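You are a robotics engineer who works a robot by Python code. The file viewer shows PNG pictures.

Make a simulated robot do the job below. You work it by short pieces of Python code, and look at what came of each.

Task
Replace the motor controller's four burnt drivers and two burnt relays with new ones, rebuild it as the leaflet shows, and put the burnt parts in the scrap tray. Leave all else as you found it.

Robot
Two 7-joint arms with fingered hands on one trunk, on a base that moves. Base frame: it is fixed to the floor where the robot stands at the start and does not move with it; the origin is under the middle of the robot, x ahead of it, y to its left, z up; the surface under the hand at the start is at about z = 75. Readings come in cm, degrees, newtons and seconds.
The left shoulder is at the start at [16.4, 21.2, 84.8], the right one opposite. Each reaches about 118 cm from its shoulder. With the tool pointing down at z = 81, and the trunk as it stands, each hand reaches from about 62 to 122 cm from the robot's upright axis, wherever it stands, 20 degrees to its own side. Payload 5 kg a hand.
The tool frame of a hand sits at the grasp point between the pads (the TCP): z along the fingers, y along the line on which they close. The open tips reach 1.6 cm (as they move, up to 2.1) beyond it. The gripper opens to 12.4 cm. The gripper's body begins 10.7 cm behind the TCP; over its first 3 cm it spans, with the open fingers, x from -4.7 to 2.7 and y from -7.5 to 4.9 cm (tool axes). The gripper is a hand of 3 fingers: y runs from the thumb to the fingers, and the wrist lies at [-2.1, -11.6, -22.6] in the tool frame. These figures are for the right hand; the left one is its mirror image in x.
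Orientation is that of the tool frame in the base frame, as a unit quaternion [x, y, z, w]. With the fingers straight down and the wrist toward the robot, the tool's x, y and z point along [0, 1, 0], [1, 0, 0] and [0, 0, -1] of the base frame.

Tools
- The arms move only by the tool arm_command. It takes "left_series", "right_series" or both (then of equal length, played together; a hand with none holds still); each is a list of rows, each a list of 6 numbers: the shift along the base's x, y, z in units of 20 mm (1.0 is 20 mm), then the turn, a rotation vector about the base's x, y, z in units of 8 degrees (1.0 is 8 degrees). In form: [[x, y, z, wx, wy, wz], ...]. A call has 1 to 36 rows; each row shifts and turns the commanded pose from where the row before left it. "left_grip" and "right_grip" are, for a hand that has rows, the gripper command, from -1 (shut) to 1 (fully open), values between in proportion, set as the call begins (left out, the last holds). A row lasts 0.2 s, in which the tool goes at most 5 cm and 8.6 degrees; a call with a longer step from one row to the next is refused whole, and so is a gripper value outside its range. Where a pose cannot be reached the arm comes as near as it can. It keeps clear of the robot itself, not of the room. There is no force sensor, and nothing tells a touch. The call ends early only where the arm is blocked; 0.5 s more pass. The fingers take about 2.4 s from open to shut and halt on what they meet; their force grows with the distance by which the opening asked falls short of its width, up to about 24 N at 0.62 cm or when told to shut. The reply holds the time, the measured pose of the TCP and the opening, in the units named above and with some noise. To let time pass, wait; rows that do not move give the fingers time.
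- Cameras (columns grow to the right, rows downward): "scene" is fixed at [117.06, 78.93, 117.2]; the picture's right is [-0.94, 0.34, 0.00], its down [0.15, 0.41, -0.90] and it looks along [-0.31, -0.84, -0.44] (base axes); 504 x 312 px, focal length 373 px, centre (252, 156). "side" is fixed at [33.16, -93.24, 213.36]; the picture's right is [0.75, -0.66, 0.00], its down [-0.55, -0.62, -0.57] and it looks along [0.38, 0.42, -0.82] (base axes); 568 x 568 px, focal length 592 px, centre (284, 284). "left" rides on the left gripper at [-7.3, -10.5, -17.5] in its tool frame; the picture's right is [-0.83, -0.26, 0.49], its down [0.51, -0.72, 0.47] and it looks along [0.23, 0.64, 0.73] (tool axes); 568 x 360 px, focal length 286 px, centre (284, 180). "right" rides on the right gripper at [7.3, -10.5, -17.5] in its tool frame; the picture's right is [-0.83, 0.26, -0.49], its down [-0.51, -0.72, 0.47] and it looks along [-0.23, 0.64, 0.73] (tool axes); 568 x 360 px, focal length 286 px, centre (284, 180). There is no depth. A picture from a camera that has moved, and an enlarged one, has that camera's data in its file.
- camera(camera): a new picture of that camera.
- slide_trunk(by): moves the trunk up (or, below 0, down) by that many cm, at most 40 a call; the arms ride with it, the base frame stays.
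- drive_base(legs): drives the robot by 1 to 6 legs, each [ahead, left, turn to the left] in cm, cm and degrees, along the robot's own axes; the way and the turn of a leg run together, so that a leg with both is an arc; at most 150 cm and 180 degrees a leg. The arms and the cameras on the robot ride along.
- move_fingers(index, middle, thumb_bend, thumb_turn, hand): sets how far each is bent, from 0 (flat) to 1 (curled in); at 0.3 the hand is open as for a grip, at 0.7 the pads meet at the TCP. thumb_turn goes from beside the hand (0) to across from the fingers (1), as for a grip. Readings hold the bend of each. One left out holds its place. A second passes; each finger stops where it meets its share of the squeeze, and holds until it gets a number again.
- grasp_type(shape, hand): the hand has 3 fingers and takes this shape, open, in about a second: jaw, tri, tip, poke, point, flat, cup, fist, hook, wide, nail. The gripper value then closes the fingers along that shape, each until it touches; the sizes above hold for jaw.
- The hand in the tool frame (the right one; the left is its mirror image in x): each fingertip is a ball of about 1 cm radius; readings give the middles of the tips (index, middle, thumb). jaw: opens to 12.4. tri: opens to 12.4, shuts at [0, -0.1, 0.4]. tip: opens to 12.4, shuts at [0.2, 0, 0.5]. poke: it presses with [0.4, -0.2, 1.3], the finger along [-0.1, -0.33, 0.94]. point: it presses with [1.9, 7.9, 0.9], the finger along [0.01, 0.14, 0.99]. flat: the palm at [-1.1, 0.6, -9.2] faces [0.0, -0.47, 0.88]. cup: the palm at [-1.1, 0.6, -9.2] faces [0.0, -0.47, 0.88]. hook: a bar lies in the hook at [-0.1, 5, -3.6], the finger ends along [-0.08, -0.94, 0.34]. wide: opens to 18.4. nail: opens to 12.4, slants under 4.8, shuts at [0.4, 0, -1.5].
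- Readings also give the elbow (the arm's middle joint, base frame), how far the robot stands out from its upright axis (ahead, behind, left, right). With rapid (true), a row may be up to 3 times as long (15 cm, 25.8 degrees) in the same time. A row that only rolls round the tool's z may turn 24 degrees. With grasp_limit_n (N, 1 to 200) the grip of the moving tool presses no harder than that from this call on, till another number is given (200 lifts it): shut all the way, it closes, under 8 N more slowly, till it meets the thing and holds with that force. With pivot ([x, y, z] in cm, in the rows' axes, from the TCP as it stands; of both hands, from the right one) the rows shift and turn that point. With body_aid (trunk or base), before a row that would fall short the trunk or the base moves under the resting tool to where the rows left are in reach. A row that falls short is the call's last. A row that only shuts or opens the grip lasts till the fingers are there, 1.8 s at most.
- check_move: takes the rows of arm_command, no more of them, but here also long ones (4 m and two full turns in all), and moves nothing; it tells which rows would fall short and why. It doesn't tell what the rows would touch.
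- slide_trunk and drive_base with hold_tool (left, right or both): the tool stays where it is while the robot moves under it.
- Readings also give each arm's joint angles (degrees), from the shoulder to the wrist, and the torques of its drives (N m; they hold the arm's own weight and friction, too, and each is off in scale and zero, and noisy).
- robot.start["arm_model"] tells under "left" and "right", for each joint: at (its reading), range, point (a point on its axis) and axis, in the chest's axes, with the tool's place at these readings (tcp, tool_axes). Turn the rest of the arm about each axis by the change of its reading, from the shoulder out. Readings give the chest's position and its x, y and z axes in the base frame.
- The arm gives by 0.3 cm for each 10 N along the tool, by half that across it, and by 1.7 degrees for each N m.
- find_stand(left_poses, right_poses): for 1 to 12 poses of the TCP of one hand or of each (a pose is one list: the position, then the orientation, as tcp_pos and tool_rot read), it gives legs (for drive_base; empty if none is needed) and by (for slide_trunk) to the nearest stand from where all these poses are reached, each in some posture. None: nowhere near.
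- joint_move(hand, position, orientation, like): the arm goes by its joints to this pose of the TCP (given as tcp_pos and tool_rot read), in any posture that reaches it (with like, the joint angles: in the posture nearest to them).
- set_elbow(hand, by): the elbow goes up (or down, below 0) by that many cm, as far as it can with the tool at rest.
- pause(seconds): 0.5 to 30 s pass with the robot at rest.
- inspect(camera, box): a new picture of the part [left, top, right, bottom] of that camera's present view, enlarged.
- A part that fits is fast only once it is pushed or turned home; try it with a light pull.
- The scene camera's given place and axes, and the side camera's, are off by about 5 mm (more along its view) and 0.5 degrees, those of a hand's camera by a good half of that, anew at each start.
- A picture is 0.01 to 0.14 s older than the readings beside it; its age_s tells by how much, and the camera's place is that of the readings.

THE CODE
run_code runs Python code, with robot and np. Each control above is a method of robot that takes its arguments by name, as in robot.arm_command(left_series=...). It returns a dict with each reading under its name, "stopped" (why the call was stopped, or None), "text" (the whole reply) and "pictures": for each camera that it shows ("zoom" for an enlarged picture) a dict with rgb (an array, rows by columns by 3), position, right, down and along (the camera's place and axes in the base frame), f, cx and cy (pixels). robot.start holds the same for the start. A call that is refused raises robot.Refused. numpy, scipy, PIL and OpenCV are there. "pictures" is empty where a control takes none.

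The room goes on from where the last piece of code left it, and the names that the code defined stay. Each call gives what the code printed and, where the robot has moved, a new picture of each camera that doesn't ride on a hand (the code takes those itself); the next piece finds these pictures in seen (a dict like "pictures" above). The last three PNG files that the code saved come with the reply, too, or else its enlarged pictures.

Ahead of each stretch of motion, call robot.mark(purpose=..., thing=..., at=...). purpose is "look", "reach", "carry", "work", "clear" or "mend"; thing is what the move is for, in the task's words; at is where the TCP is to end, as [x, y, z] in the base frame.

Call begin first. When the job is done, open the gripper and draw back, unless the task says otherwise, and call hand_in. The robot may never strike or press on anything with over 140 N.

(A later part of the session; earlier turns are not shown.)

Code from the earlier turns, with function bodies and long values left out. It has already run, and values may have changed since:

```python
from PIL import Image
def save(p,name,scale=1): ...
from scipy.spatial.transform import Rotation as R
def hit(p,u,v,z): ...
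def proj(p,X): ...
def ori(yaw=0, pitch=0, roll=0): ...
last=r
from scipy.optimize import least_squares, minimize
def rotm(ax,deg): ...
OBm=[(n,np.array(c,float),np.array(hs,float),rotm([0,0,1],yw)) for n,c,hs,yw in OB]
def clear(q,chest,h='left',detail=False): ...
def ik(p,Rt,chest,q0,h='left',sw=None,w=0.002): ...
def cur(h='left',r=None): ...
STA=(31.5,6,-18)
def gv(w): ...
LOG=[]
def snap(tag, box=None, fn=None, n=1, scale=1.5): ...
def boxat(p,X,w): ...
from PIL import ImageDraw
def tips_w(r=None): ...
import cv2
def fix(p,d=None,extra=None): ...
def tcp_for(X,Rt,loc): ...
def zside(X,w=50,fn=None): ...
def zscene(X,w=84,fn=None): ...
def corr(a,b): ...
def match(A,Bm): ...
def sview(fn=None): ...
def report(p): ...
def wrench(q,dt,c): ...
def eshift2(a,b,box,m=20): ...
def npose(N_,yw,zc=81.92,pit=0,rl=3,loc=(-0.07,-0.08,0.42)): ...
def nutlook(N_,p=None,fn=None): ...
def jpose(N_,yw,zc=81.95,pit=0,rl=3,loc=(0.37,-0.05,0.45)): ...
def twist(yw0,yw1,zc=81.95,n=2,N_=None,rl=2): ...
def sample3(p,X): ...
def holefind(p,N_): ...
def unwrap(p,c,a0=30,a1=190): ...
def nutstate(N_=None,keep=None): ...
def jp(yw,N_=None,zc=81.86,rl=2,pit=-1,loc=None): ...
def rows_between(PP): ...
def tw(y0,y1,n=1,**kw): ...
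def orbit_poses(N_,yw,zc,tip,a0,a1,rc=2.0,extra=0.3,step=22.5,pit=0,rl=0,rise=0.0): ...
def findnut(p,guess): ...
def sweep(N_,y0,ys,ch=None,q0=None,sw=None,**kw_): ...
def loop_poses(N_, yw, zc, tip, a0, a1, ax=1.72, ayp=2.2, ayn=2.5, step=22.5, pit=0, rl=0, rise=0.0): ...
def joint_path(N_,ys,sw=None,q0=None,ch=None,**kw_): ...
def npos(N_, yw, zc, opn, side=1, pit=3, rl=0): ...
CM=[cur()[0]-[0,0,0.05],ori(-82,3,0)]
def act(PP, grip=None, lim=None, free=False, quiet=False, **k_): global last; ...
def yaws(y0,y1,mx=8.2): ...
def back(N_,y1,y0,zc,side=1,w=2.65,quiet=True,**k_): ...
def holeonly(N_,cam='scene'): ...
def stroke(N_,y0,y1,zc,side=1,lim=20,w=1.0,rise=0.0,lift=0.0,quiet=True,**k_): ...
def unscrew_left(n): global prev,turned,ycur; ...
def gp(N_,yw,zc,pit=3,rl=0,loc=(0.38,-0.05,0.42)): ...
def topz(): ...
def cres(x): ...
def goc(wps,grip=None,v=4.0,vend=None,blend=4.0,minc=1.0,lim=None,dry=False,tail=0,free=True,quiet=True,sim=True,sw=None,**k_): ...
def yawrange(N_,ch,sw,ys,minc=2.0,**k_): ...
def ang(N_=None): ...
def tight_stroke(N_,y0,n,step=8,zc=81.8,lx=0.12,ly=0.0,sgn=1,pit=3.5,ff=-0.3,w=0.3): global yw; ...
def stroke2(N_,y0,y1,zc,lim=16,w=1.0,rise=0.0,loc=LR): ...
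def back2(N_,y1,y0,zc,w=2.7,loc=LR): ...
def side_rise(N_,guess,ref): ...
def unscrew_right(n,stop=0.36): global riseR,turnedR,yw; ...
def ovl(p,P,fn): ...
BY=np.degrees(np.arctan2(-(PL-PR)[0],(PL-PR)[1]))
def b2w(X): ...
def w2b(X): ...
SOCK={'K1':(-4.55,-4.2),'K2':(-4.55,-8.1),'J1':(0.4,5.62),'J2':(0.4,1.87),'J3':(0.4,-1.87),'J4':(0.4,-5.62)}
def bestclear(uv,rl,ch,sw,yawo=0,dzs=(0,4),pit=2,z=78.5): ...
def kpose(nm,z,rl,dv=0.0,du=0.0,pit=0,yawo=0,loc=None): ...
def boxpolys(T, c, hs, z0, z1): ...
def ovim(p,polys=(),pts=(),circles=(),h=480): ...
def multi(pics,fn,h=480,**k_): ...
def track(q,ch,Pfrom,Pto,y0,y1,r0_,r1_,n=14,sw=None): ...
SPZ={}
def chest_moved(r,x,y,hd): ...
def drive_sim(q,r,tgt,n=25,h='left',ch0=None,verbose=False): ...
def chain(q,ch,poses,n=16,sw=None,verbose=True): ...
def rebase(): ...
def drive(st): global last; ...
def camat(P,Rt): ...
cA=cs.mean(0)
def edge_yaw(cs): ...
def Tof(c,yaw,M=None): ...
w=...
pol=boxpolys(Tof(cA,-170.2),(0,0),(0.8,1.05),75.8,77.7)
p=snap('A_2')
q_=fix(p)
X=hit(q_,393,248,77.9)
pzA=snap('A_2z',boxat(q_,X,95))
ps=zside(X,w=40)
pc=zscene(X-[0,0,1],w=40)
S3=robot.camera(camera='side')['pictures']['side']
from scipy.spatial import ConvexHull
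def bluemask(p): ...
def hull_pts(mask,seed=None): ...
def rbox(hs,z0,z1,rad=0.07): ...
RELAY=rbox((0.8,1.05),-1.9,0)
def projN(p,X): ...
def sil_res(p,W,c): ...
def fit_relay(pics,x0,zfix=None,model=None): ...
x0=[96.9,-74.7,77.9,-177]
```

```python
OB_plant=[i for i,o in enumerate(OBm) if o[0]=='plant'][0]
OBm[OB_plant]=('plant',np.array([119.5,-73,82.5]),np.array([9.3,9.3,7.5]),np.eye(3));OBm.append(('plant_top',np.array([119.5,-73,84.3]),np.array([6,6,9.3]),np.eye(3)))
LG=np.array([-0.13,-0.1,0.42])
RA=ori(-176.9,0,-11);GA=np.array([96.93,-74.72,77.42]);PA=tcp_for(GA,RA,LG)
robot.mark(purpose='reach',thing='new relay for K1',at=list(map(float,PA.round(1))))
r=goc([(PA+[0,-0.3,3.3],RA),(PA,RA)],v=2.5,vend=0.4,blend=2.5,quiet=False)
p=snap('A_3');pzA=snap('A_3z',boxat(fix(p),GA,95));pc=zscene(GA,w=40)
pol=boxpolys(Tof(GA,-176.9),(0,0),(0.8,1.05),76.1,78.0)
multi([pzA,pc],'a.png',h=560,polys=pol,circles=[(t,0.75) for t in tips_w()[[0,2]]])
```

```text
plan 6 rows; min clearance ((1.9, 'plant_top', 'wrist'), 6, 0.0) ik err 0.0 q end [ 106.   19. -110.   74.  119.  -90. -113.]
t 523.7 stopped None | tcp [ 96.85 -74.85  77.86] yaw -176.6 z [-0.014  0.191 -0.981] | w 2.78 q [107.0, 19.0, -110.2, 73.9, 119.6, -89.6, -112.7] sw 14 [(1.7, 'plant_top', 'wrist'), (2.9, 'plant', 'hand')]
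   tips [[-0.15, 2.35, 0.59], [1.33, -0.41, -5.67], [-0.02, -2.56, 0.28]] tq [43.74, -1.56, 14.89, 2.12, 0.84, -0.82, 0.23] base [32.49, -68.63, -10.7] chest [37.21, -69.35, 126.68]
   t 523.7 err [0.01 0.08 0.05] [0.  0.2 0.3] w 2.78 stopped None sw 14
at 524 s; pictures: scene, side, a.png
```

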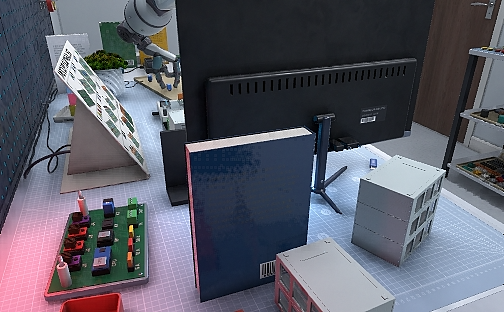

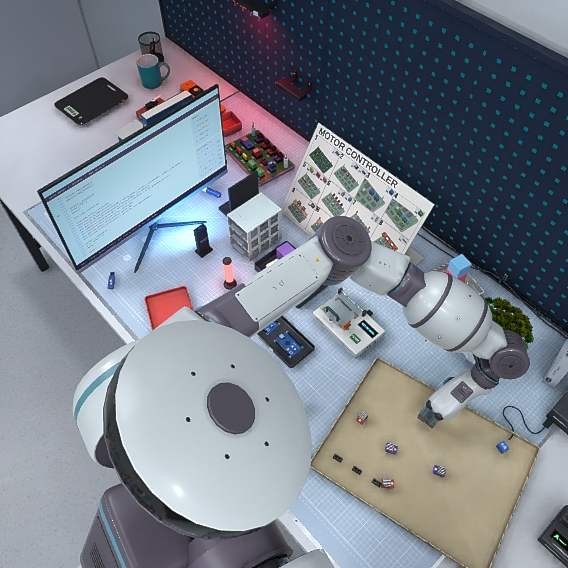

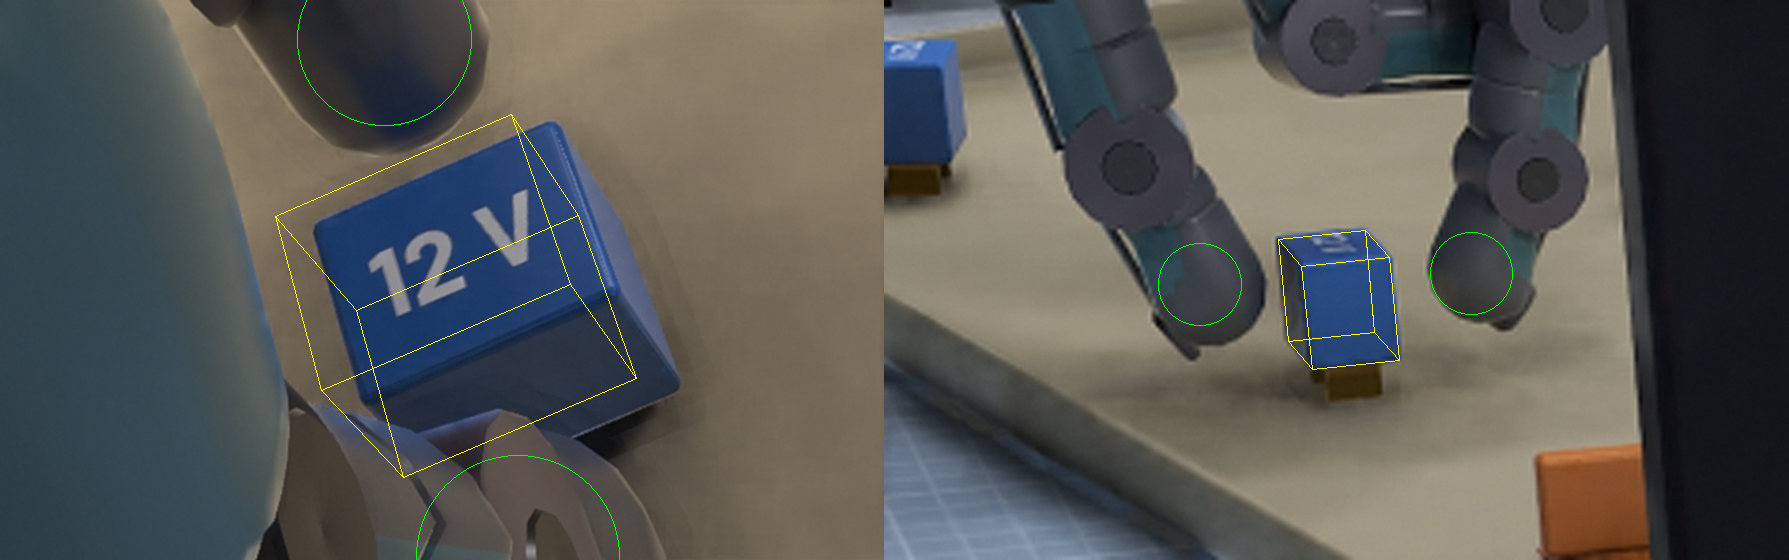

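```python
def fit_pts(obs,x0,free=(0,1,2,3),prior=None):
    # obs: list of (picture, scale, [(model point, (u,v))]); x = [x,y,z,yaw,tilt about u, tilt about v]
    x0=np.array(list(x0)+[0]*(6-len(x0)),float);free=list(free);F=[fix(o[0]) for o in obs]
    def full(y):x=x0.copy();x[free]=y;return x
    def res(y):
        x=full(y);M=Mof(x);out=[]
        for p,o in zip(F,obs):
            for m,uv in o[2]:out+=list((proj(p,x[:3]+M@np.array(m,float))-np.array(uv)/o[1])*np.linalg.norm(x[:3]-p['position'])/p['f']*100)
        return np.array(out)
    s=least_squares(res,x0[free]);return full(s.x),s.fun.round(0)
def Mof(x):return rotm([0,0,1],x[3])@rotm([1,0,0],x[4])@rotm([0,1,0],x[5])
ob=(pzA,560/360,[((0.8,1.05,0),(311,222)),((0.8,-1.05,0),(558,118)),((-0.8,-1.05,0),(622,292)),((-0.8,1.05,0),(358,397)),((-0.8,-1.05,-1.9),(684,390))])
print(fit_pts([ob],[96.9,-74.7,78.0,-177],free=(0,1,3)))
print(fit_pts([ob],[96.9,-74.7,78.0,-177]))
print(LOG[-4]['tag'],LOG[-4]['position'],LOG[-4]['tool'][0]+LOG[-4]['tool'][1].apply([-7.3,-10.5,-17.5]),pzA['position'],pzA['tool'][0]+pzA['tool'][1].apply([-7.3,-10.5,-17.5]))
ps=zside(GA,w=40);multi([ps],'a.png',h=700,polys=pol)
```

```text
(array([  97.121,  -74.392,   78.   , -177.491,    0.   ,    0.   ]), array([ 5., -0., -1.,  2., -5.,  1.,  5.,  0., -3., -2.]))
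(array([  97.38 ,  -74.3  ,   78.481, -177.455,    0.   ,    0.   ]), array([ 1., -2., -0., -2., -2.,  1.,  2.,  2.,  0.,  0.]))
A_2 [105.47 -76.73 100.57] [105.652 -76.666 100.446] [107.17 -70.52  96.26] [107.162 -70.428  96.404]
at 524 s; pictures: a.png
```

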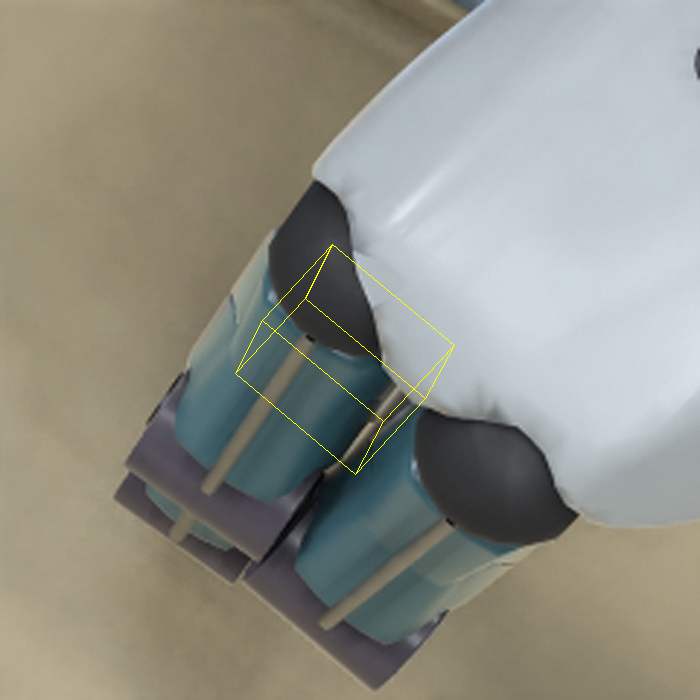

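```python
for i in range(4):
    p=robot.camera(camera='left');pp=p['pictures']['left'];print(pp['position'],pp['along'],pp['right'],p.get('left_tcp_pos'),p.get('t'))
for p in LOG[-6:]:print(p['tag'],p['position'],p['along'],p['right'])
p=snap('A_4',fn='l.png',scale=2)
# other spares as a check of the two views
for tag,k in (('A_2',[i for i,x in enumerate(LOG) if x['tag']=='A_2'][0]),):
    q_=fix(LOG[k]);print([hit(q_,u/2,v/2,76.3).round(2) for u,v in ((778,72),(762,136),(692,174))])
S3f=fix(S3);print([hit(S3f,u/2,v/2,76.3).round(2) for u,v in ((622,934),(675,915),(713,940))])
```

```text
[107.17 -70.52  96.26] [-0.636 -0.126 -0.761] [ 0.207  0.923 -0.325] None None
[107.17 -70.52  96.26] [-0.636 -0.126 -0.761] [ 0.207  0.923 -0.325] None None
[107.17 -70.52  96.26] [-0.636 -0.126 -0.761] [ 0.207  0.923 -0.325] None None
[107.17 -70.52  96.26] [-0.636 -0.126 -0.761] [ 0.207  0.923 -0.325] None None
A_1 [105.47 -76.73 100.57] [-0.614 -0.198 -0.764] [ 0.099  0.941 -0.323]
A_1z [105.47 -76.73 100.57] [-0.614 -0.198 -0.764] [ 0.099  0.941 -0.323]
A_2 [105.47 -76.73 100.57] [-0.614 -0.198 -0.764] [ 0.099  0.941 -0.323]
A_2z [105.47 -76.73 100.57] [-0.614 -0.198 -0.764] [ 0.099  0.941 -0.323]
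A_3 [107.17 -70.52  96.26] [-0.636 -0.126 -0.761] [ 0.207  0.923 -0.325]
A_3z [107.17 -70.52  96.26] [-0.636 -0.126 -0.761] [ 0.207  0.923 -0.325]
[array([ 66.18, -65.14,  76.3 ]), array([ 72.59, -68.24,  76.3 ]), array([ 73.93, -73.18,  76.3 ])]
[array([ 65.74, -65.42,  76.3 ]), array([ 71.91, -67.91,  76.3 ]), array([ 73.15, -72.93,  76.3 ])]
at 524 s; pictures: l.png
```

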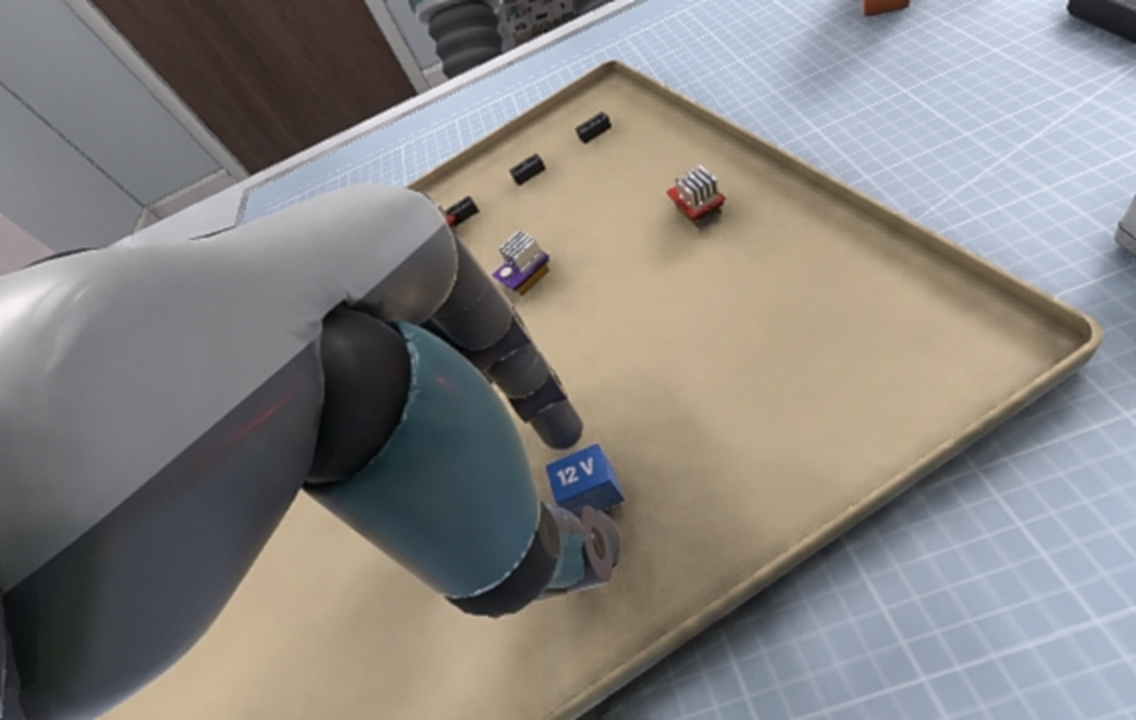

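```python
Ps_=[];Rs2=[];seenpos=set()
for p in LOG:
    key=tuple(np.round(p['position'],2))
    if key in seenpos:continue
    seenpos.add(key);tp,Rt=p['tool'];M=np.array([p['right'],p['down'],p['along']],float).T
    Ps_.append(Rt.inv().apply(np.array(p['position'])-tp));Rs2.append(Rt.inv()*R.from_matrix(M))
Ps_=np.array(Ps_);med=np.median(Ps_,0);ok=np.linalg.norm(Ps_-med,axis=1)<0.6
CTp=Ps_[ok].mean(0);CTr=R.concatenate([r_ for r_,o in zip(Rs2,ok) if o]).mean()
dv_=np.array([np.degrees((r_*CTr.inv()).as_rotvec()) for r_,o in zip(Rs2,ok) if o])
print(ok.sum(),len(ok),CTp,Ps_[ok].std(0),dv_.std(0),CTr.as_matrix().T.round(3))
def mount(p,pose=None):
    # the picture with its place taken from a tool pose and the mean mount
    tp,Rt=pose or p['tool'];M=(Rt*CTr).as_matrix();q=dict(p);q.update(position=tp+Rt.apply(CTp),right=M[:,0],down=M[:,1],along=M[:,2],cam='left');return q
print(fit_pts([(mount(pzA),)+ob[1:]],[96.9,-74.7,78.0,-177],free=(0,1,3)))
pz2=[x for x in LOG if x['tag']=='A_2z'][0]
print(fit_relay([mount(pz2)],x0,78.0))
```

```text
100 100 [ -7.372 -10.541 -17.492] [0.097 0.104 0.085] [0.075 0.078 0.084] [[-0.83  -0.262  0.492]
 [ 0.507 -0.722  0.471]
 [ 0.232  0.641  0.732]]
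(array([  97.049,  -74.238,   78.   , -177.519,    0.   ,    0.   ]), array([ 6.,  0., -1.,  3., -5.,  1.,  6., -1., -5., -2.]))
(array([  97.124,  -74.634,   78.   , -176.591]), 6.49)
at 524 s; pictures: none, as the robot has not moved
```

```python
robot.mark(purpose='reach',thing='new relay for K1',at=[97.0,-74.5,77.9])
Pn=(CM[0]+[0.12,0.35,0.03],R.from_euler('z',-0.5,degrees=True)*CM[1])
r=act([Pn]*6,grip=gv(0.3),lim=22)
p=snap('A_5');pzA=snap('A_5z',boxat(fix(p),GA,95));pc=zscene(GA,w=40)
multi([pzA,pc],'a.png',h=560,circles=[(t,0.75) for t in tips_w()[[0,2]]])
```

```text
t 525.3 stopped None | tcp [ 96.99 -74.7   77.86] yaw -177.1 z [-0.013  0.188 -0.982] | w 1.14 q [107.1, 19.2, -110.2, 74.0, 119.3, -89.8, -113.2] sw 14 [(1.7, 'plant_top', 'wrist'), (2.9, 'plant', 'hand')]
   tips [[-0.62, 1.18, 0.51], [1.26, -0.49, -6.64], [0.16, -1.84, 0.28]] tq [42.8, -0.67, 13.63, 1.88, 1.04, -1.06, 0.33] base [32.49, -68.63, -10.7] chest [37.2, -69.36, 126.68]
   t 525.3 err [ 0.03 -0.15  0.  ] [-0.1  0.2  0.2] w 1.14 stopped None sw 14
at 525 s; pictures: scene, side, a.png
```

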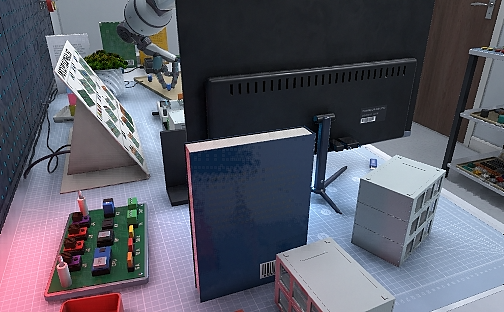

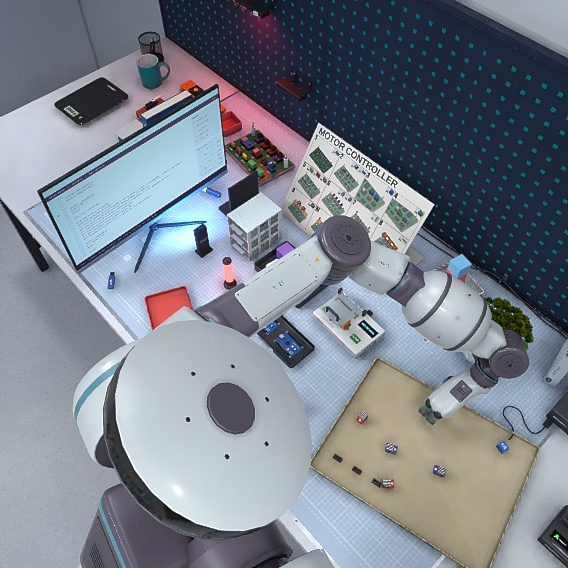

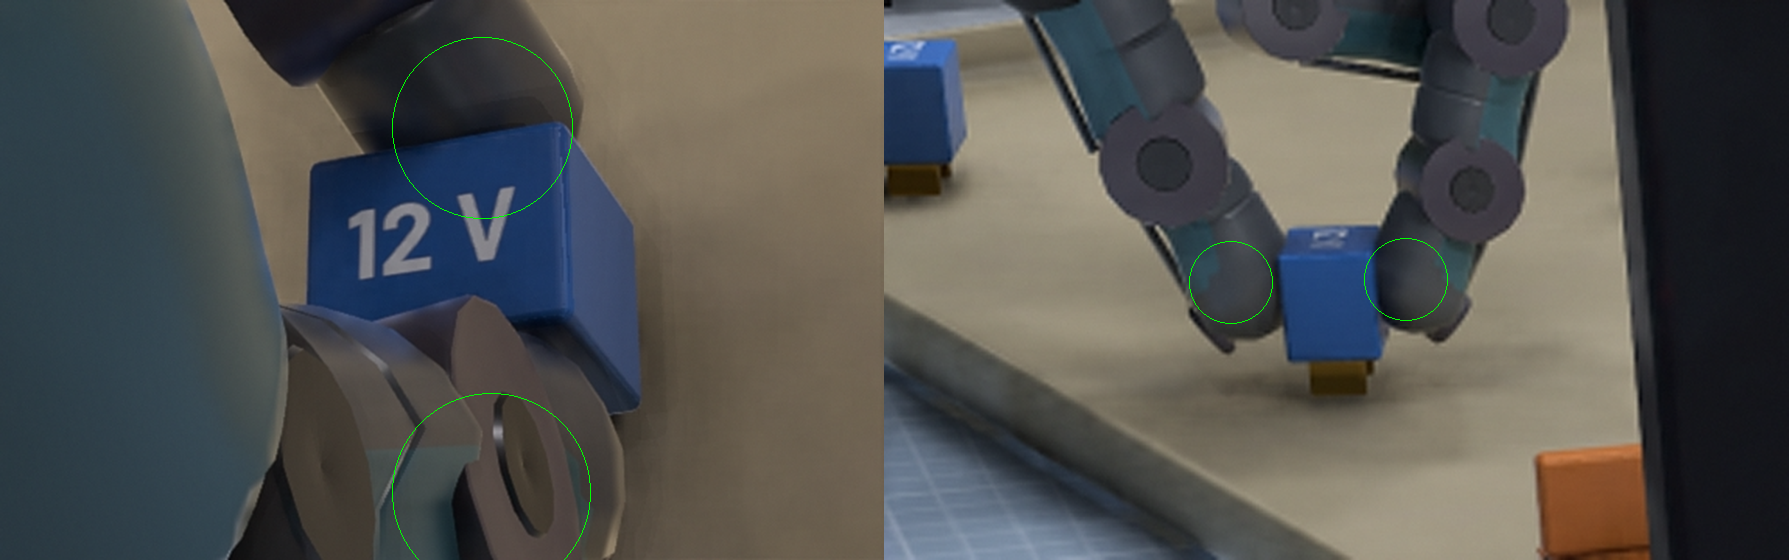

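```python
ob=(mount(pzA),560/360,[((0.8,1.05,0),(310,161)),((0.8,-1.05,0),(564,119)),((-0.8,-1.05,0),(574,318)),((0.8,-1.05,-1.9),(636,222)),((-0.8,-1.05,-1.9),(642,412))])
xA,e=fit_pts([ob],[96.9,-74.7,78.1,-195],free=(0,1,3,4,5));print(xA,e)
def inhand(x,pose):
    tp,Rt=pose;return Rt.inv().apply(x[:3]-tp),Rt.inv()*R.from_matrix(Mof(x))
def hand_for(ih,X,yaw,tu=0,tv=0):
    Rw=R.from_matrix(Mof([0,0,0,yaw,tu,tv]));Rt=Rw*ih[1].inv();return np.array(X,float)-Rt.apply(ih[0]),Rt
ih=inhand(xA,pzA['tool']);print(ih[0])
chS=chest_moved(last,*STA);qK=np.array([112.9,59.5,-113.0,89.9,56.3,-34.7,69.3])
for dy in (0,5,10,18):
  for rl in (-11,-16,-20):
    Rt=ori(BY+dy,0,rl);P=tcp_for(b2w([*SOCK['K1'],78.62]),Rt,LG)
    print(dy,rl,[(sw,clear(ik(P,Rt,chS,qK,sw=sw)[0],chS,'left',True)[:2]) for sw in (10,20,30)])
```

```text
[  97.181  -74.37    78.1   -193.649   -0.488   -0.379] [ 7.  3.  1.  5. -3. -2. -3.  1. -1. -5.]
[-0.359 -0.206 -0.176]
0 -11 [(10, [(0.9, 'book', 'fore15'), (1.9, 'monitor', 'cam')]), (20, [(1.9, 'monitor', 'cam'), (2.6, 'book', 'fore15')]), (30, [(1.9, 'monitor', 'cam'), (4.3, 'book', 'fore15')])]
0 -16 [(10, [(0.3, 'book', 'fore15'), (1.9, 'monitor', 'cam')]), (20, [(1.9, 'book', 'fore15'), (1.9, 'monitor', 'cam')]), (30, [(1.9, 'monitor', 'cam'), (3.0, 'book', 'fore5')])]
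0 -20 [(10, [(-0.3, 'book', 'fore15'), (2.2, 'monitor', 'cam')]), (20, [(0.9, 'book', 'fore9'), (2.2, 'monitor', 'cam')]), (30, [(1.6, 'book', 'fore5'), (2.2, 'monitor', 'cam')])]
5 -11 [(10, [(1.0, 'book', 'fore15'), (2.3, 'monitor', 'wrist')]), (20, [(2.4, 'monitor', 'wrist'), (2.7, 'book', 'fore15')]), (30, [(2.5, 'monitor', 'cam'), (3.8, 'bulge', 'wrist')])]
5 -16 [(10, [(0.3, 'book', 'fore15'), (2.0, 'monitor', 'cam')]), (20, [(2.0, 'book', 'fore15'), (2.0, 'monitor', 'cam')]), (30, [(2.0, 'monitor', 'cam'), (3.5, 'book', 'fore9')])]
5 -20 [(10, [(-0.3, 'book', 'fore15'), (2.1, 'monitor', 'cam')]), (20, [(1.2, 'book', 'fore9'), (2.1, 'monitor', 'cam')]), (30, [(2.1, 'monitor', 'cam'), (2.2, 'book', 'fore5')])]
10 -11 [(10, [(1.2, 'book', 'fore15'), (1.2, 'monitor', 'wrist')]), (20, [(1.3, 'monitor', 'wrist'), (2.7, 'bulge', 'wrist')]), (30, [(1.5, 'monitor', 'wrist'), (2.8, 'bulge', 'wrist')])]
10 -16 [(10, [(0.3, 'book', 'fore15'), (2.4, 'monitor', 'cam')]), (20, [(2.1, 'book', 'fore15'), (2.4, 'monitor', 'cam')]), (30, [(2.4, 'monitor', 'cam'), (3.8, 'book', 'fore15')])]
10 -20 [(10, [(-0.3, 'book', 'fore15'), (2.1, 'monitor', 'cam')]), (20, [(1.4, 'book', 'fore15'), (2.1, 'monitor', 'cam')]), (30, [(2.1, 'monitor', 'cam'), (2.7, 'book', 'fore9')])]
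18 -11 [(10, [(-0.6, 'monitor', 'wrist'), (1.4, 'bulge', 'wrist')]), (20, [(-0.4, 'monitor', 'wrist'), (1.4, 'bulge', 'wrist')]), (30, [(-0.2, 'monitor', 'wrist'), (1.5, 'bulge', 'wrist')])]
18 -16 [(10, [(0.6, 'book', 'fore15'), (1.1, 'monitor', 'wrist')]), (20, [(1.3, 'monitor', 'wrist'), (2.0, 'bulge', 'wrist')]), (30, [(1.5, 'monitor', 'wrist'), (2.1, 'bulge', 'wrist')])]
18 -20 [(10, [(-0.2, 'book', 'fore15'), (2.4, 'monitor', 'wrist')]), (20, [(1.5, 'book', 'fore15'), (2.6, 'monitor', 'cam')]), (30, [(2.6, 'monitor', 'cam'), (2.9, 'bulge', 'wrist')])]
at 525 s; pictures: none, as the robot has not moved
```

```python
robot.mark(purpose='mend',thing='new relay for K1 (twisted in the pinch)',at=[97.0,-74.6,77.9])
r=act([tuple(CM)]*2,grip=gv(0.3),lim=8)
p=snap('A_6');pzA=snap('A_6z',boxat(fix(p),GA,95));pc=zscene(GA,w=40)
multi([pzA,pc],'a.png',h=560,circles=[(t,0.75) for t in tips_w()[[0,2]]])
```

```text
t 526.2 stopped None | tcp [ 96.99 -74.69  77.87] yaw -177.1 z [-0.013  0.188 -0.982] | w 1.26 q [107.1, 19.2, -110.2, 74.0, 119.3, -89.8, -113.2] sw 14 [(1.7, 'plant_top', 'wrist'), (2.9, 'plant', 'hand')]
   tips [[-0.32, 1.36, 0.47], [1.26, -0.29, -7.12], [-0.1, -1.9, 0.23]] tq [43.37, -0.02, 14.26, 1.46, 1.02, -1.13, 0.25] base [32.49, -68.63, -10.7] chest [37.2, -69.35, 126.68]
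   t 526.2 err [ 0.03 -0.14  0.01] [-0.1  0.2  0.2] w 1.26 stopped None sw 14
at 526 s; pictures: scene, side, a.png
```

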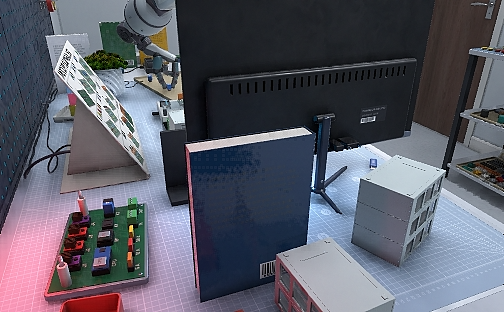

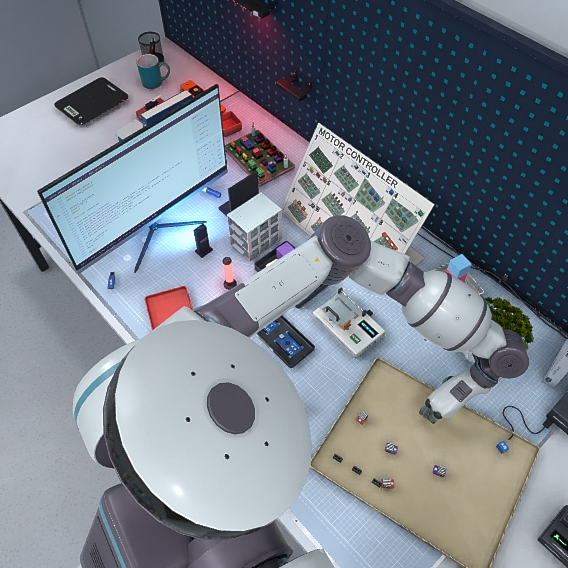

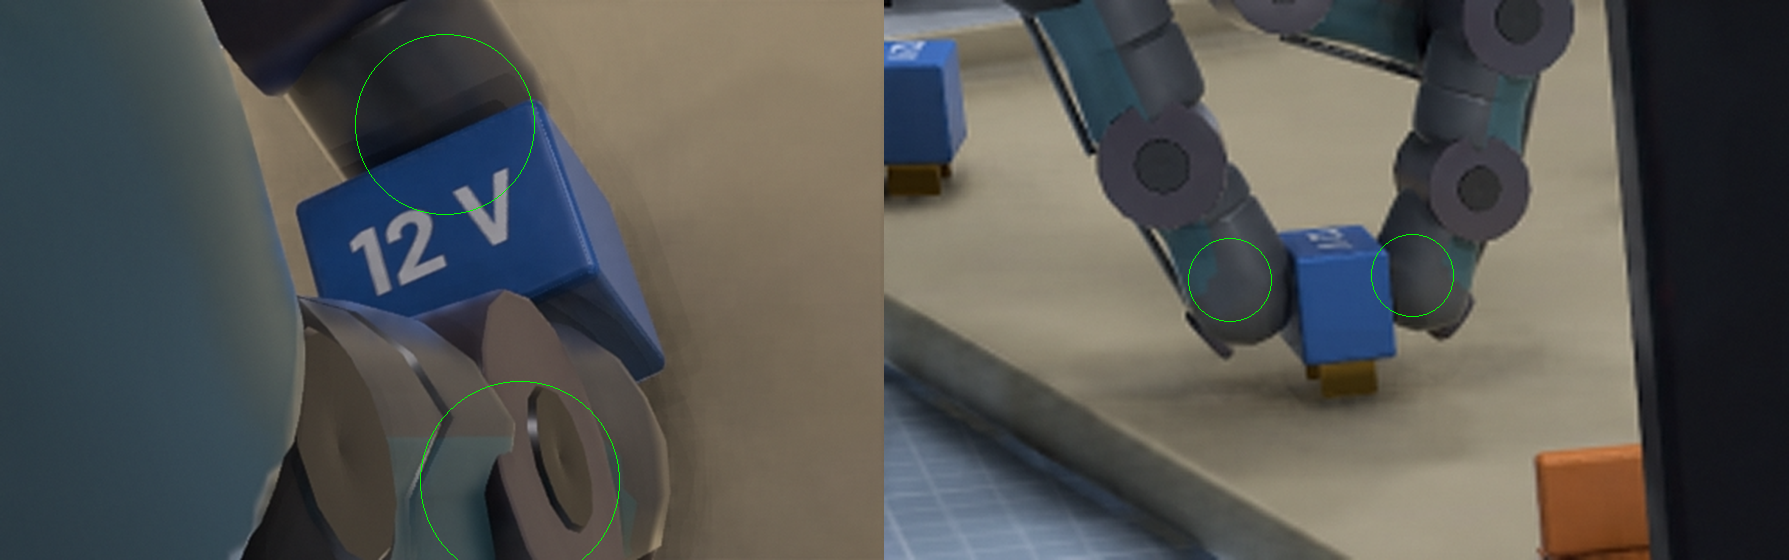

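```python
def pose_before(P,Rt,st,r=None):
    # the pose at the present stance that becomes (P,Rt) once the base stands at st
    bx,by,bh=(r or last)['robot x, y, heading'];Rz=R.from_euler('z',bh-st[2],degrees=True)
    return np.array([bx,by,0])+Rz.apply(np.array(P,float)-[st[0],st[1],0]),Rz*Rt
print(STA)
TP=pose_before([122.8,18,114],ori(BY,0,-11),STA);print(TP[0])
w=[(CM[0]+[0,0,7],CM[1]),(np.array([100,-68,97.]),ori(-125,0,-11)),(np.array([110,-54,110.]),ori(-50,0,-11)),TP]
rows=goc(w,dry=True,blend=7)
print(robot.check_move(left_series=rows)['text'])
```

```text
(31.5, 6, -18)
[121.525 -45.126 114.   ]
plan 27 rows; min clearance ((3.0, 'plant_top', 'wrist'), 1, 0.0) ik err 0.0 q end [ 149.   59. -124.   93.   85.  -51.   52.]
every row is in reach
left fingertips at the last pose, as now bent (base frame): [[122.9, -45.5, 113.5], [121.1, -42.6, 120.7], [119.6, -45.4, 113.7]]
at 526 s; pictures: scene, side
```

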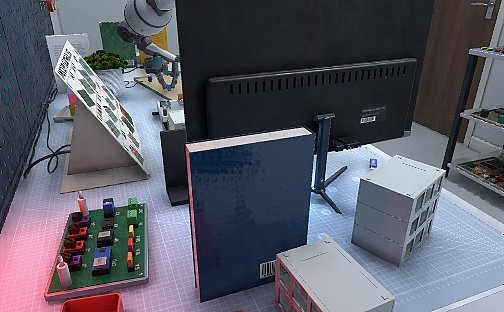

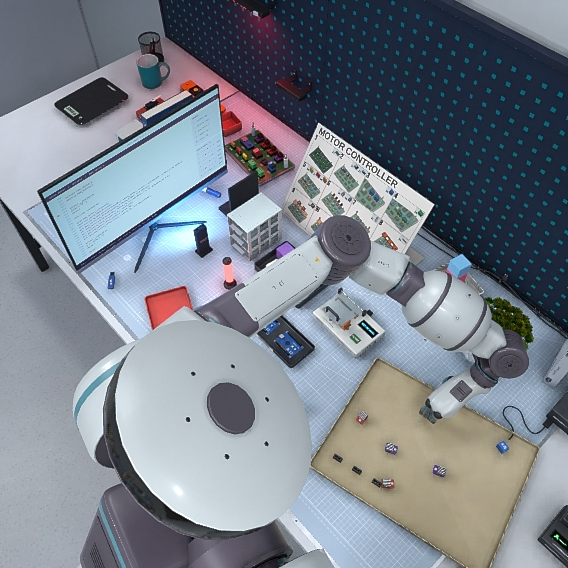

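```python
robot.mark(purpose='carry',thing='new relay to socket K1',at=[122.4,17.5,79.0])
r=goc(w,blend=7,quiet=False,lim=10,grip=gv(0.3))
p=snap('A_7');HB=boxat(fix(p),cur()[0]+cur()[1].apply([-0.2,-0.2,0.6]),95);pzA=snap('A_7z',HB)
multi([pzA],'a.png',h=560)
print(drive_sim(np.array(r['left_joint angles']),r,STA),r['left_elbow'])
```

```text
plan 27 rows; min clearance ((3.0, 'plant_top', 'wrist'), 1, 0.0) ik err 0.0 q end [ 149.   59. -124.   93.   85.  -51.   52.]
t 532.3 stopped None | tcp [121.48 -45.19 114.04] yaw 1.6 z [ 0.007 -0.193 -0.981] | w 1.25 q [144.4, 60.7, -117.8, 93.6, 83.1, -53.6, 52.1] sw 11 [(13.2, 'leaf1', 'hand'), (13.3, 'wall', 'hand')]
   tips [[-0.32, 1.36, 0.47], [1.26, -0.29, -7.12], [-0.01, -1.79, 0.34]] tq [32.62, -13.2, 18.17, -2.48, -0.34, 0.96, 0.15] base [32.49, -68.63, -10.7] chest [37.19, -69.26, 126.74]
   t 532.3 err [-0.05 -0.06  0.04] [-0.1 -0.1  0. ] w 1.25 stopped None sw 11
[(4.5, 'leaf1', 'part', np.float64(0.12)), (4.5, 'leaf1', 'part', np.float64(0.17)), (4.5, 'leaf1', 'part', np.float64(0.21))] [73.33, -13.81, 137.15]
at 532 s; pictures: scene, side, a.png
```

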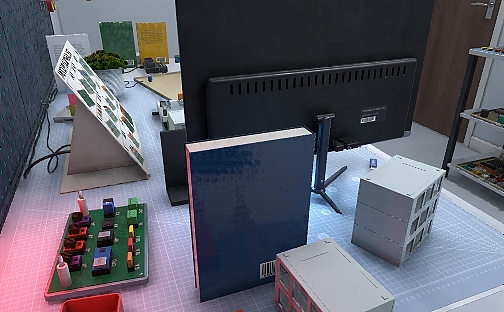

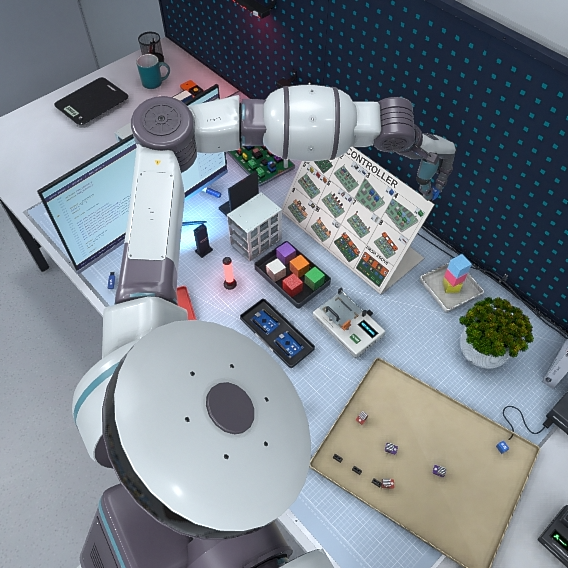

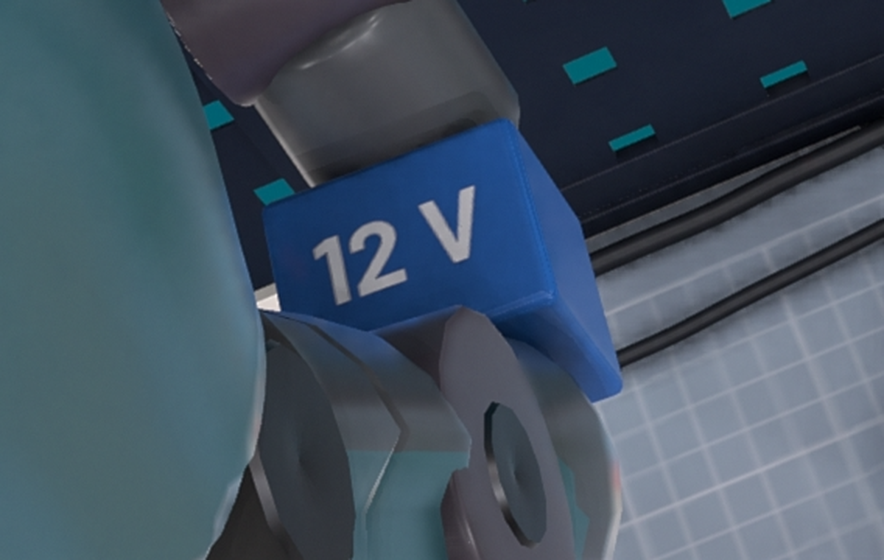

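```python
robot.mark(purpose='carry',thing='new relay to socket K1',at=[122.4,17.5,79.0])
r=drive((31.6,6,-18))
p=snap('A_8',fn='l.png',scale=2);pzA=snap('A_8z',HB)
pc=zscene(b2w([-3,-3,77.5]),w=110,fn='c.png');ps=zside(b2w([-3,-2,77.5]),w=80,fn='s.png')
```

```text
sim [(4.5, 'leaf1', 'part', np.float64(0.12))]
t 539.3 stopped None | tcp [122.87  17.78 113.92] yaw -6.0 z [-0.02  -0.192 -0.981] | w 1.2 q [144.4, 60.8, -117.8, 93.6, 83.2, -53.7, 52.0] sw 11 [(10.4, 'monitor', 'upper'), (11.7, 'wall', 'hand')]
   tips [[-0.32, 1.36, 0.47], [1.26, -0.29, -7.12], [-0.04, -1.76, 0.34]] tq [33.13, -13.94, 18.24, -2.38, -0.23, 1.0, 0.17] base [31.72, 6.19, -17.9] chest [36.19, 4.83, 126.78]
at 539 s; pictures: scene, side, l.png, c.png, s.png
```

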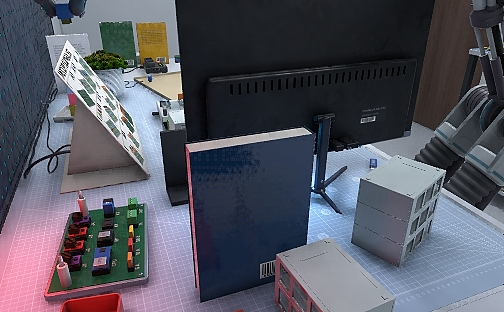

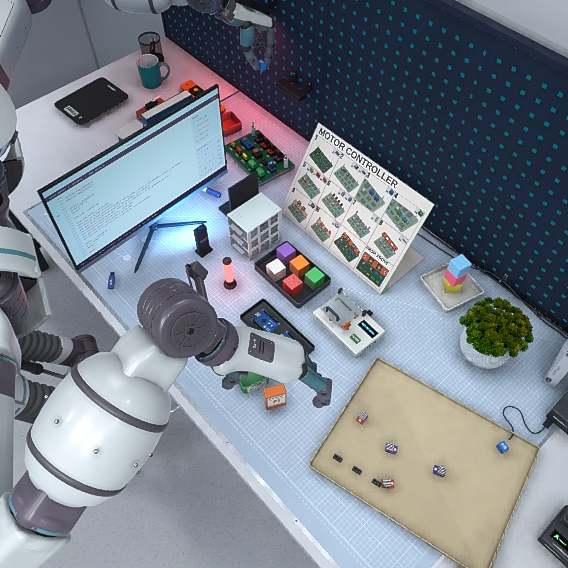

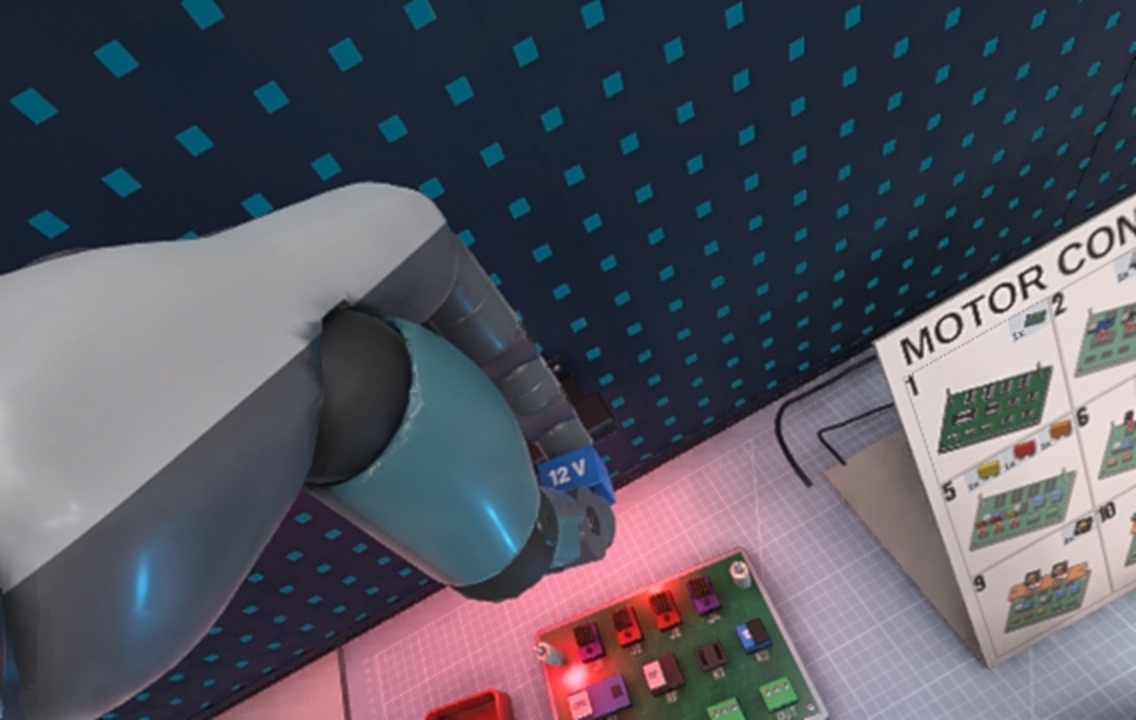

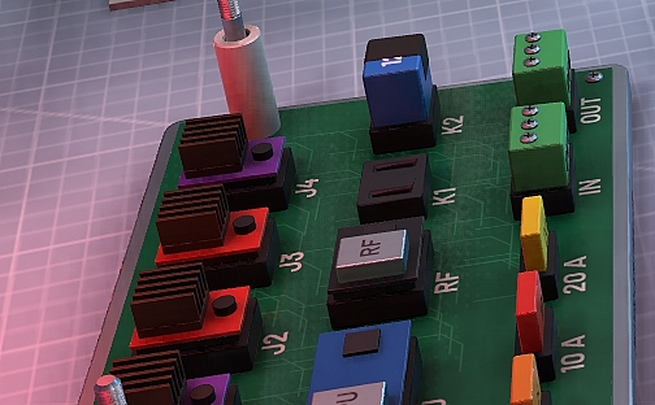

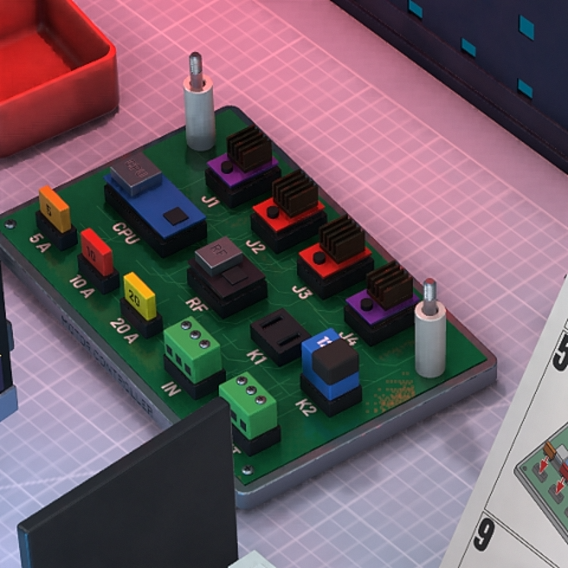

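```python
from scipy.ndimage import map_coordinates,gaussian_filter
def box_edges(c,hs,z0,z1):
    # edges with the two face normals that meet there
    E=[];cx,cy=c
    for s in(1,-1):
        for z,nz in((z0,-1),(z1,1)):
            E.append(([cx+s*hs[0],cy-hs[1],z],[cx+s*hs[0],cy+hs[1],z],[s,0,0],[0,0,nz]))
            E.append(([cx-hs[0],cy+s*hs[1],z],[cx+hs[0],cy+s*hs[1],z],[0,s,0],[0,0,nz]))
        for s2 in(1,-1):E.append(([cx+s*hs[0],cy+s2*hs[1],z0],[cx+s*hs[0],cy+s2*hs[1],z1],[s,0,0],[0,s2,0]))
    return [tuple(np.array(a,float) for a in e) for e in E]
RELE=box_edges((0,0),(0.8,1.05),-1.9,0)
def chan_blue(p):
    a=np.asarray(p['rgb']).astype(float);return gaussian_filter((a[...,2]-0.5*a[...,0]-0.5*a[...,1])/(a.sum(2)+30),0.8)
def fingermask(p,tips,X):
    # True where a fingertip or the link above it may hide the point X
    o=np.array(p['position']);d=X-o;L=np.linalg.norm(d);d=d/L
    for a,b,r_ in tips:
        for s in np.linspace(0,1,8):
            c=a+(b-a)*s;t=(c-o)@d
            if t<L and np.linalg.norm(c-o-t*d)<r_:return True
    return False
def fingercaps(pose,tl):
    tp,Rt=pose;tl=np.array(tl);T=lambda v:tp+Rt.apply(v)
    return [(T(tl[0]),T(tl[0]+[0,1.3,-2.2]),1.0),(T(tl[2]),T(tl[2]+[0,-1.3,-2.3]),1.1),(T(tl[2]+[0,-1.3,-2.3]),T(tl[2]+[0,-2.2,-5]),1.45),(T(tl[2]+[0,-2.2,-5]),T(tl[2]+[0,-2.4,-9]),1.9)]
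def edge_fit(pics,x0,E,chan,caps=(),free=(0,1,2,3,4,5),rad=0.06,its=(0.22,0.12,0.07),prior=None,thr=0.05,dbg=None):
    x=np.array(list(x0)+[0]*(6-len(x0)),float);free=list(free);F=[fix(p) for p in pics];CH=[chan(p) for p in pics];xp=x.copy()
    for rng_ in its:
        M=Mof(x);obs=[]
        for ip,(p,ch) in enumerate(zip(F,CH)):
            o=np.array(p['position']);sc=p['f']/((x[:3]-o)@np.array(p['along']))
            for a,b,n1,n2 in E:
                vd=M.T@(o-(x[:3]+M@(a+b)/2));vd/=np.linalg.norm(vd)
                if (vd@n1>0)==(vd@n2>0):continue
                nn=np.cross((b-a)/np.linalg.norm(b-a),vd);nn/=np.linalg.norm(nn);nn*=np.sign(nn@(n1+n2))
                for s in np.linspace(0.1,0.9,13):
                    m=a+(b-a)*s-rad*(n1+n2)+rad*nn;X=x[:3]+M@m
                    if fingermask(p,caps,X):continue
                    u=proj(p,X);t=proj(p,X+M@(b-a)*0.02)-u;t/=np.linalg.norm(t);n=np.array([t[1],-t[0]]);n*=np.sign(n@(proj(p,X+M@nn*0.1)-u))
                    if not(3<u[0]<ch.shape[1]-3 and 3<u[1]<ch.shape[0]-3):continue
                    g=np.arange(-rng_*sc-2,rng_*sc+2.01,0.25);pr_=np.mean([map_coordinates(ch,[u[1]+g*n[1]+k*t[1]-.5,u[0]+g*n[0]+k*t[0]-.5],order=1,mode='nearest') for k in(-2,0,2)],0)
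                    dd=pr_[:-12]-pr_[12:];i=dd.argmax()
                    if dd[i]<thr or i in(0,len(dd)-1):continue
                    obs.append((ip,m,u+n*g[i+6],n,sc))
        def res(y):
            z=x.copy();z[free]=y;M=Mof(z)
            out=[(proj(F[ip],z[:3]+M@m)-uv)@n/sc*100 for ip,m,uv,n,sc in obs]
            if prior is not None:out+=list(((z-xp)*np.array(prior))[free])
            return np.array(out)
        s=least_squares(res,x[free],loss='cauchy',f_scale=1.5);x[free]=s.x
    if dbg is not None:dbg[:]=obs
    return x,len(obs),round(float(np.median(np.abs(s.fun))),2)
def epolys(x,E):M=Mof(x);return [[x[:3]+M@a,x[:3]+M@b] for a,b,_,_ in E]
pm=mount(pzA);tp,Rt=cur();caps=fingercaps(cur(),last['left_fingertips'])
x0=list(tp+Rt.apply([-0.36,-0.2,-0.18]))+[BY-3,0,0]
dbg=[];xr,n,e=edge_fit([pm],x0,RELE,chan_blue,caps,prior=[0,0,100,0,1,1],dbg=dbg);print(xr,n,e,inhand(xr,cur())[0])
im=ovim(pm,polys=epolys(xr,RELE),h=720);I=Image.fromarray(im);d=ImageDraw.Draw(I)
for o in dbg:u,v=o[2]*2;d.ellipse([u-2,v-2,u+2,v+2],fill=(255,0,0))
I.save('a.png')
```

```text
[122.744  17.456 114.167  -8.853  -1.612   4.818] 37 0.3 [-0.377 -0.091 -0.177]
at 539 s; pictures: a.png
```

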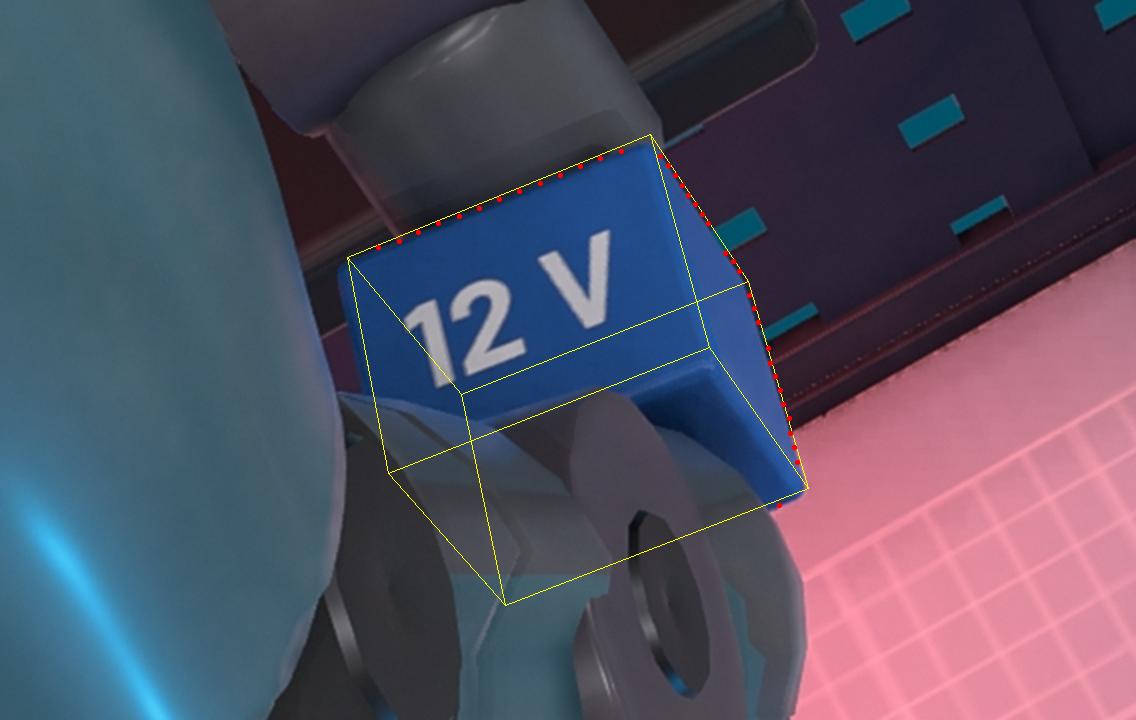

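```python
def fit_dims(p,x0,z):
    c=hull_pts(bluemask(p),proj(fix(p),np.array(x0[:3])))[::2];q=fix(p)
    def res(y):
        W=np.array([y[0],y[1],z])+rbox((y[3],y[4]),-y[5],0,rad=y[6])@rotm([0,0,1],y[2]).T
        return sil_res(q,W,c)
    s=least_squares(res,[x0[0],x0[1],x0[3],0.8,1.05,1.9,0.07],loss='soft_l1',diff_step=1e-4);return s.x,np.abs(s.fun).mean()
print(fit_dims(mount(pz2),[96.9,-74.7,78,-177],78.05))
print(fit_dims(SPZ['A'],[96.2,-82.2,77.7,-170],78.05))
print(fit_dims(SPZ['B'],[102.6,-92.1,77.7,-195],78.05))
```

```text
(array([  97.123,  -74.634, -176.402,    0.771,    1.022,    2.095,    0.009]), np.float64(2.521058637840247))
(array([  96.351,  -82.179, -170.056,    0.557,    1.097,    3.274,    0.1  ]), np.float64(0.2981073320638108))
(array([ 102.457,  -92.074, -194.148,    0.82 ,    1.02 ,    1.946,    0.003]), np.float64(1.4074497645678652))
at 539 s; pictures: none, as the robot has not moved
```

```python
q=fix(mount(pz2));pts=[((1,1,0),(293,254)),((1,-1,0),(567,172)),((-1,-1,0),(659,370)),((-1,1,0),(374,454)),((-1,-1,-1),(656,458)),((-1,1,-1),(385,531))]
def res(y):
    return np.concatenate([proj(q,np.array([y[0],y[1],78.05])+rotm([0,0,1],y[2])@(np.array(m)*y[3:6]))-np.array(uv)/(600/360) for m,uv in pts])
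s=least_squares(res,[97,-74.7,-177,.8,1.05,1.9]);print(s.x,s.fun.round(1))
xx=np.array([*s.x[:2],78.05,s.x[2],0,0]);E2=box_edges((0,0),s.x[3:5],-s.x[5],0)
multi([mount(pz2)],'a.png',h=900,polys=epolys(xx,E2))
```

```text
[  97.197  -74.681 -176.552    0.835    1.083    1.86 ] [-0.1 -0.3 -0.8  0.7  0.3  0.7 -1.3 -1.   0.7 -0.7  1.3  0.5]
at 539 s; pictures: a.png
```

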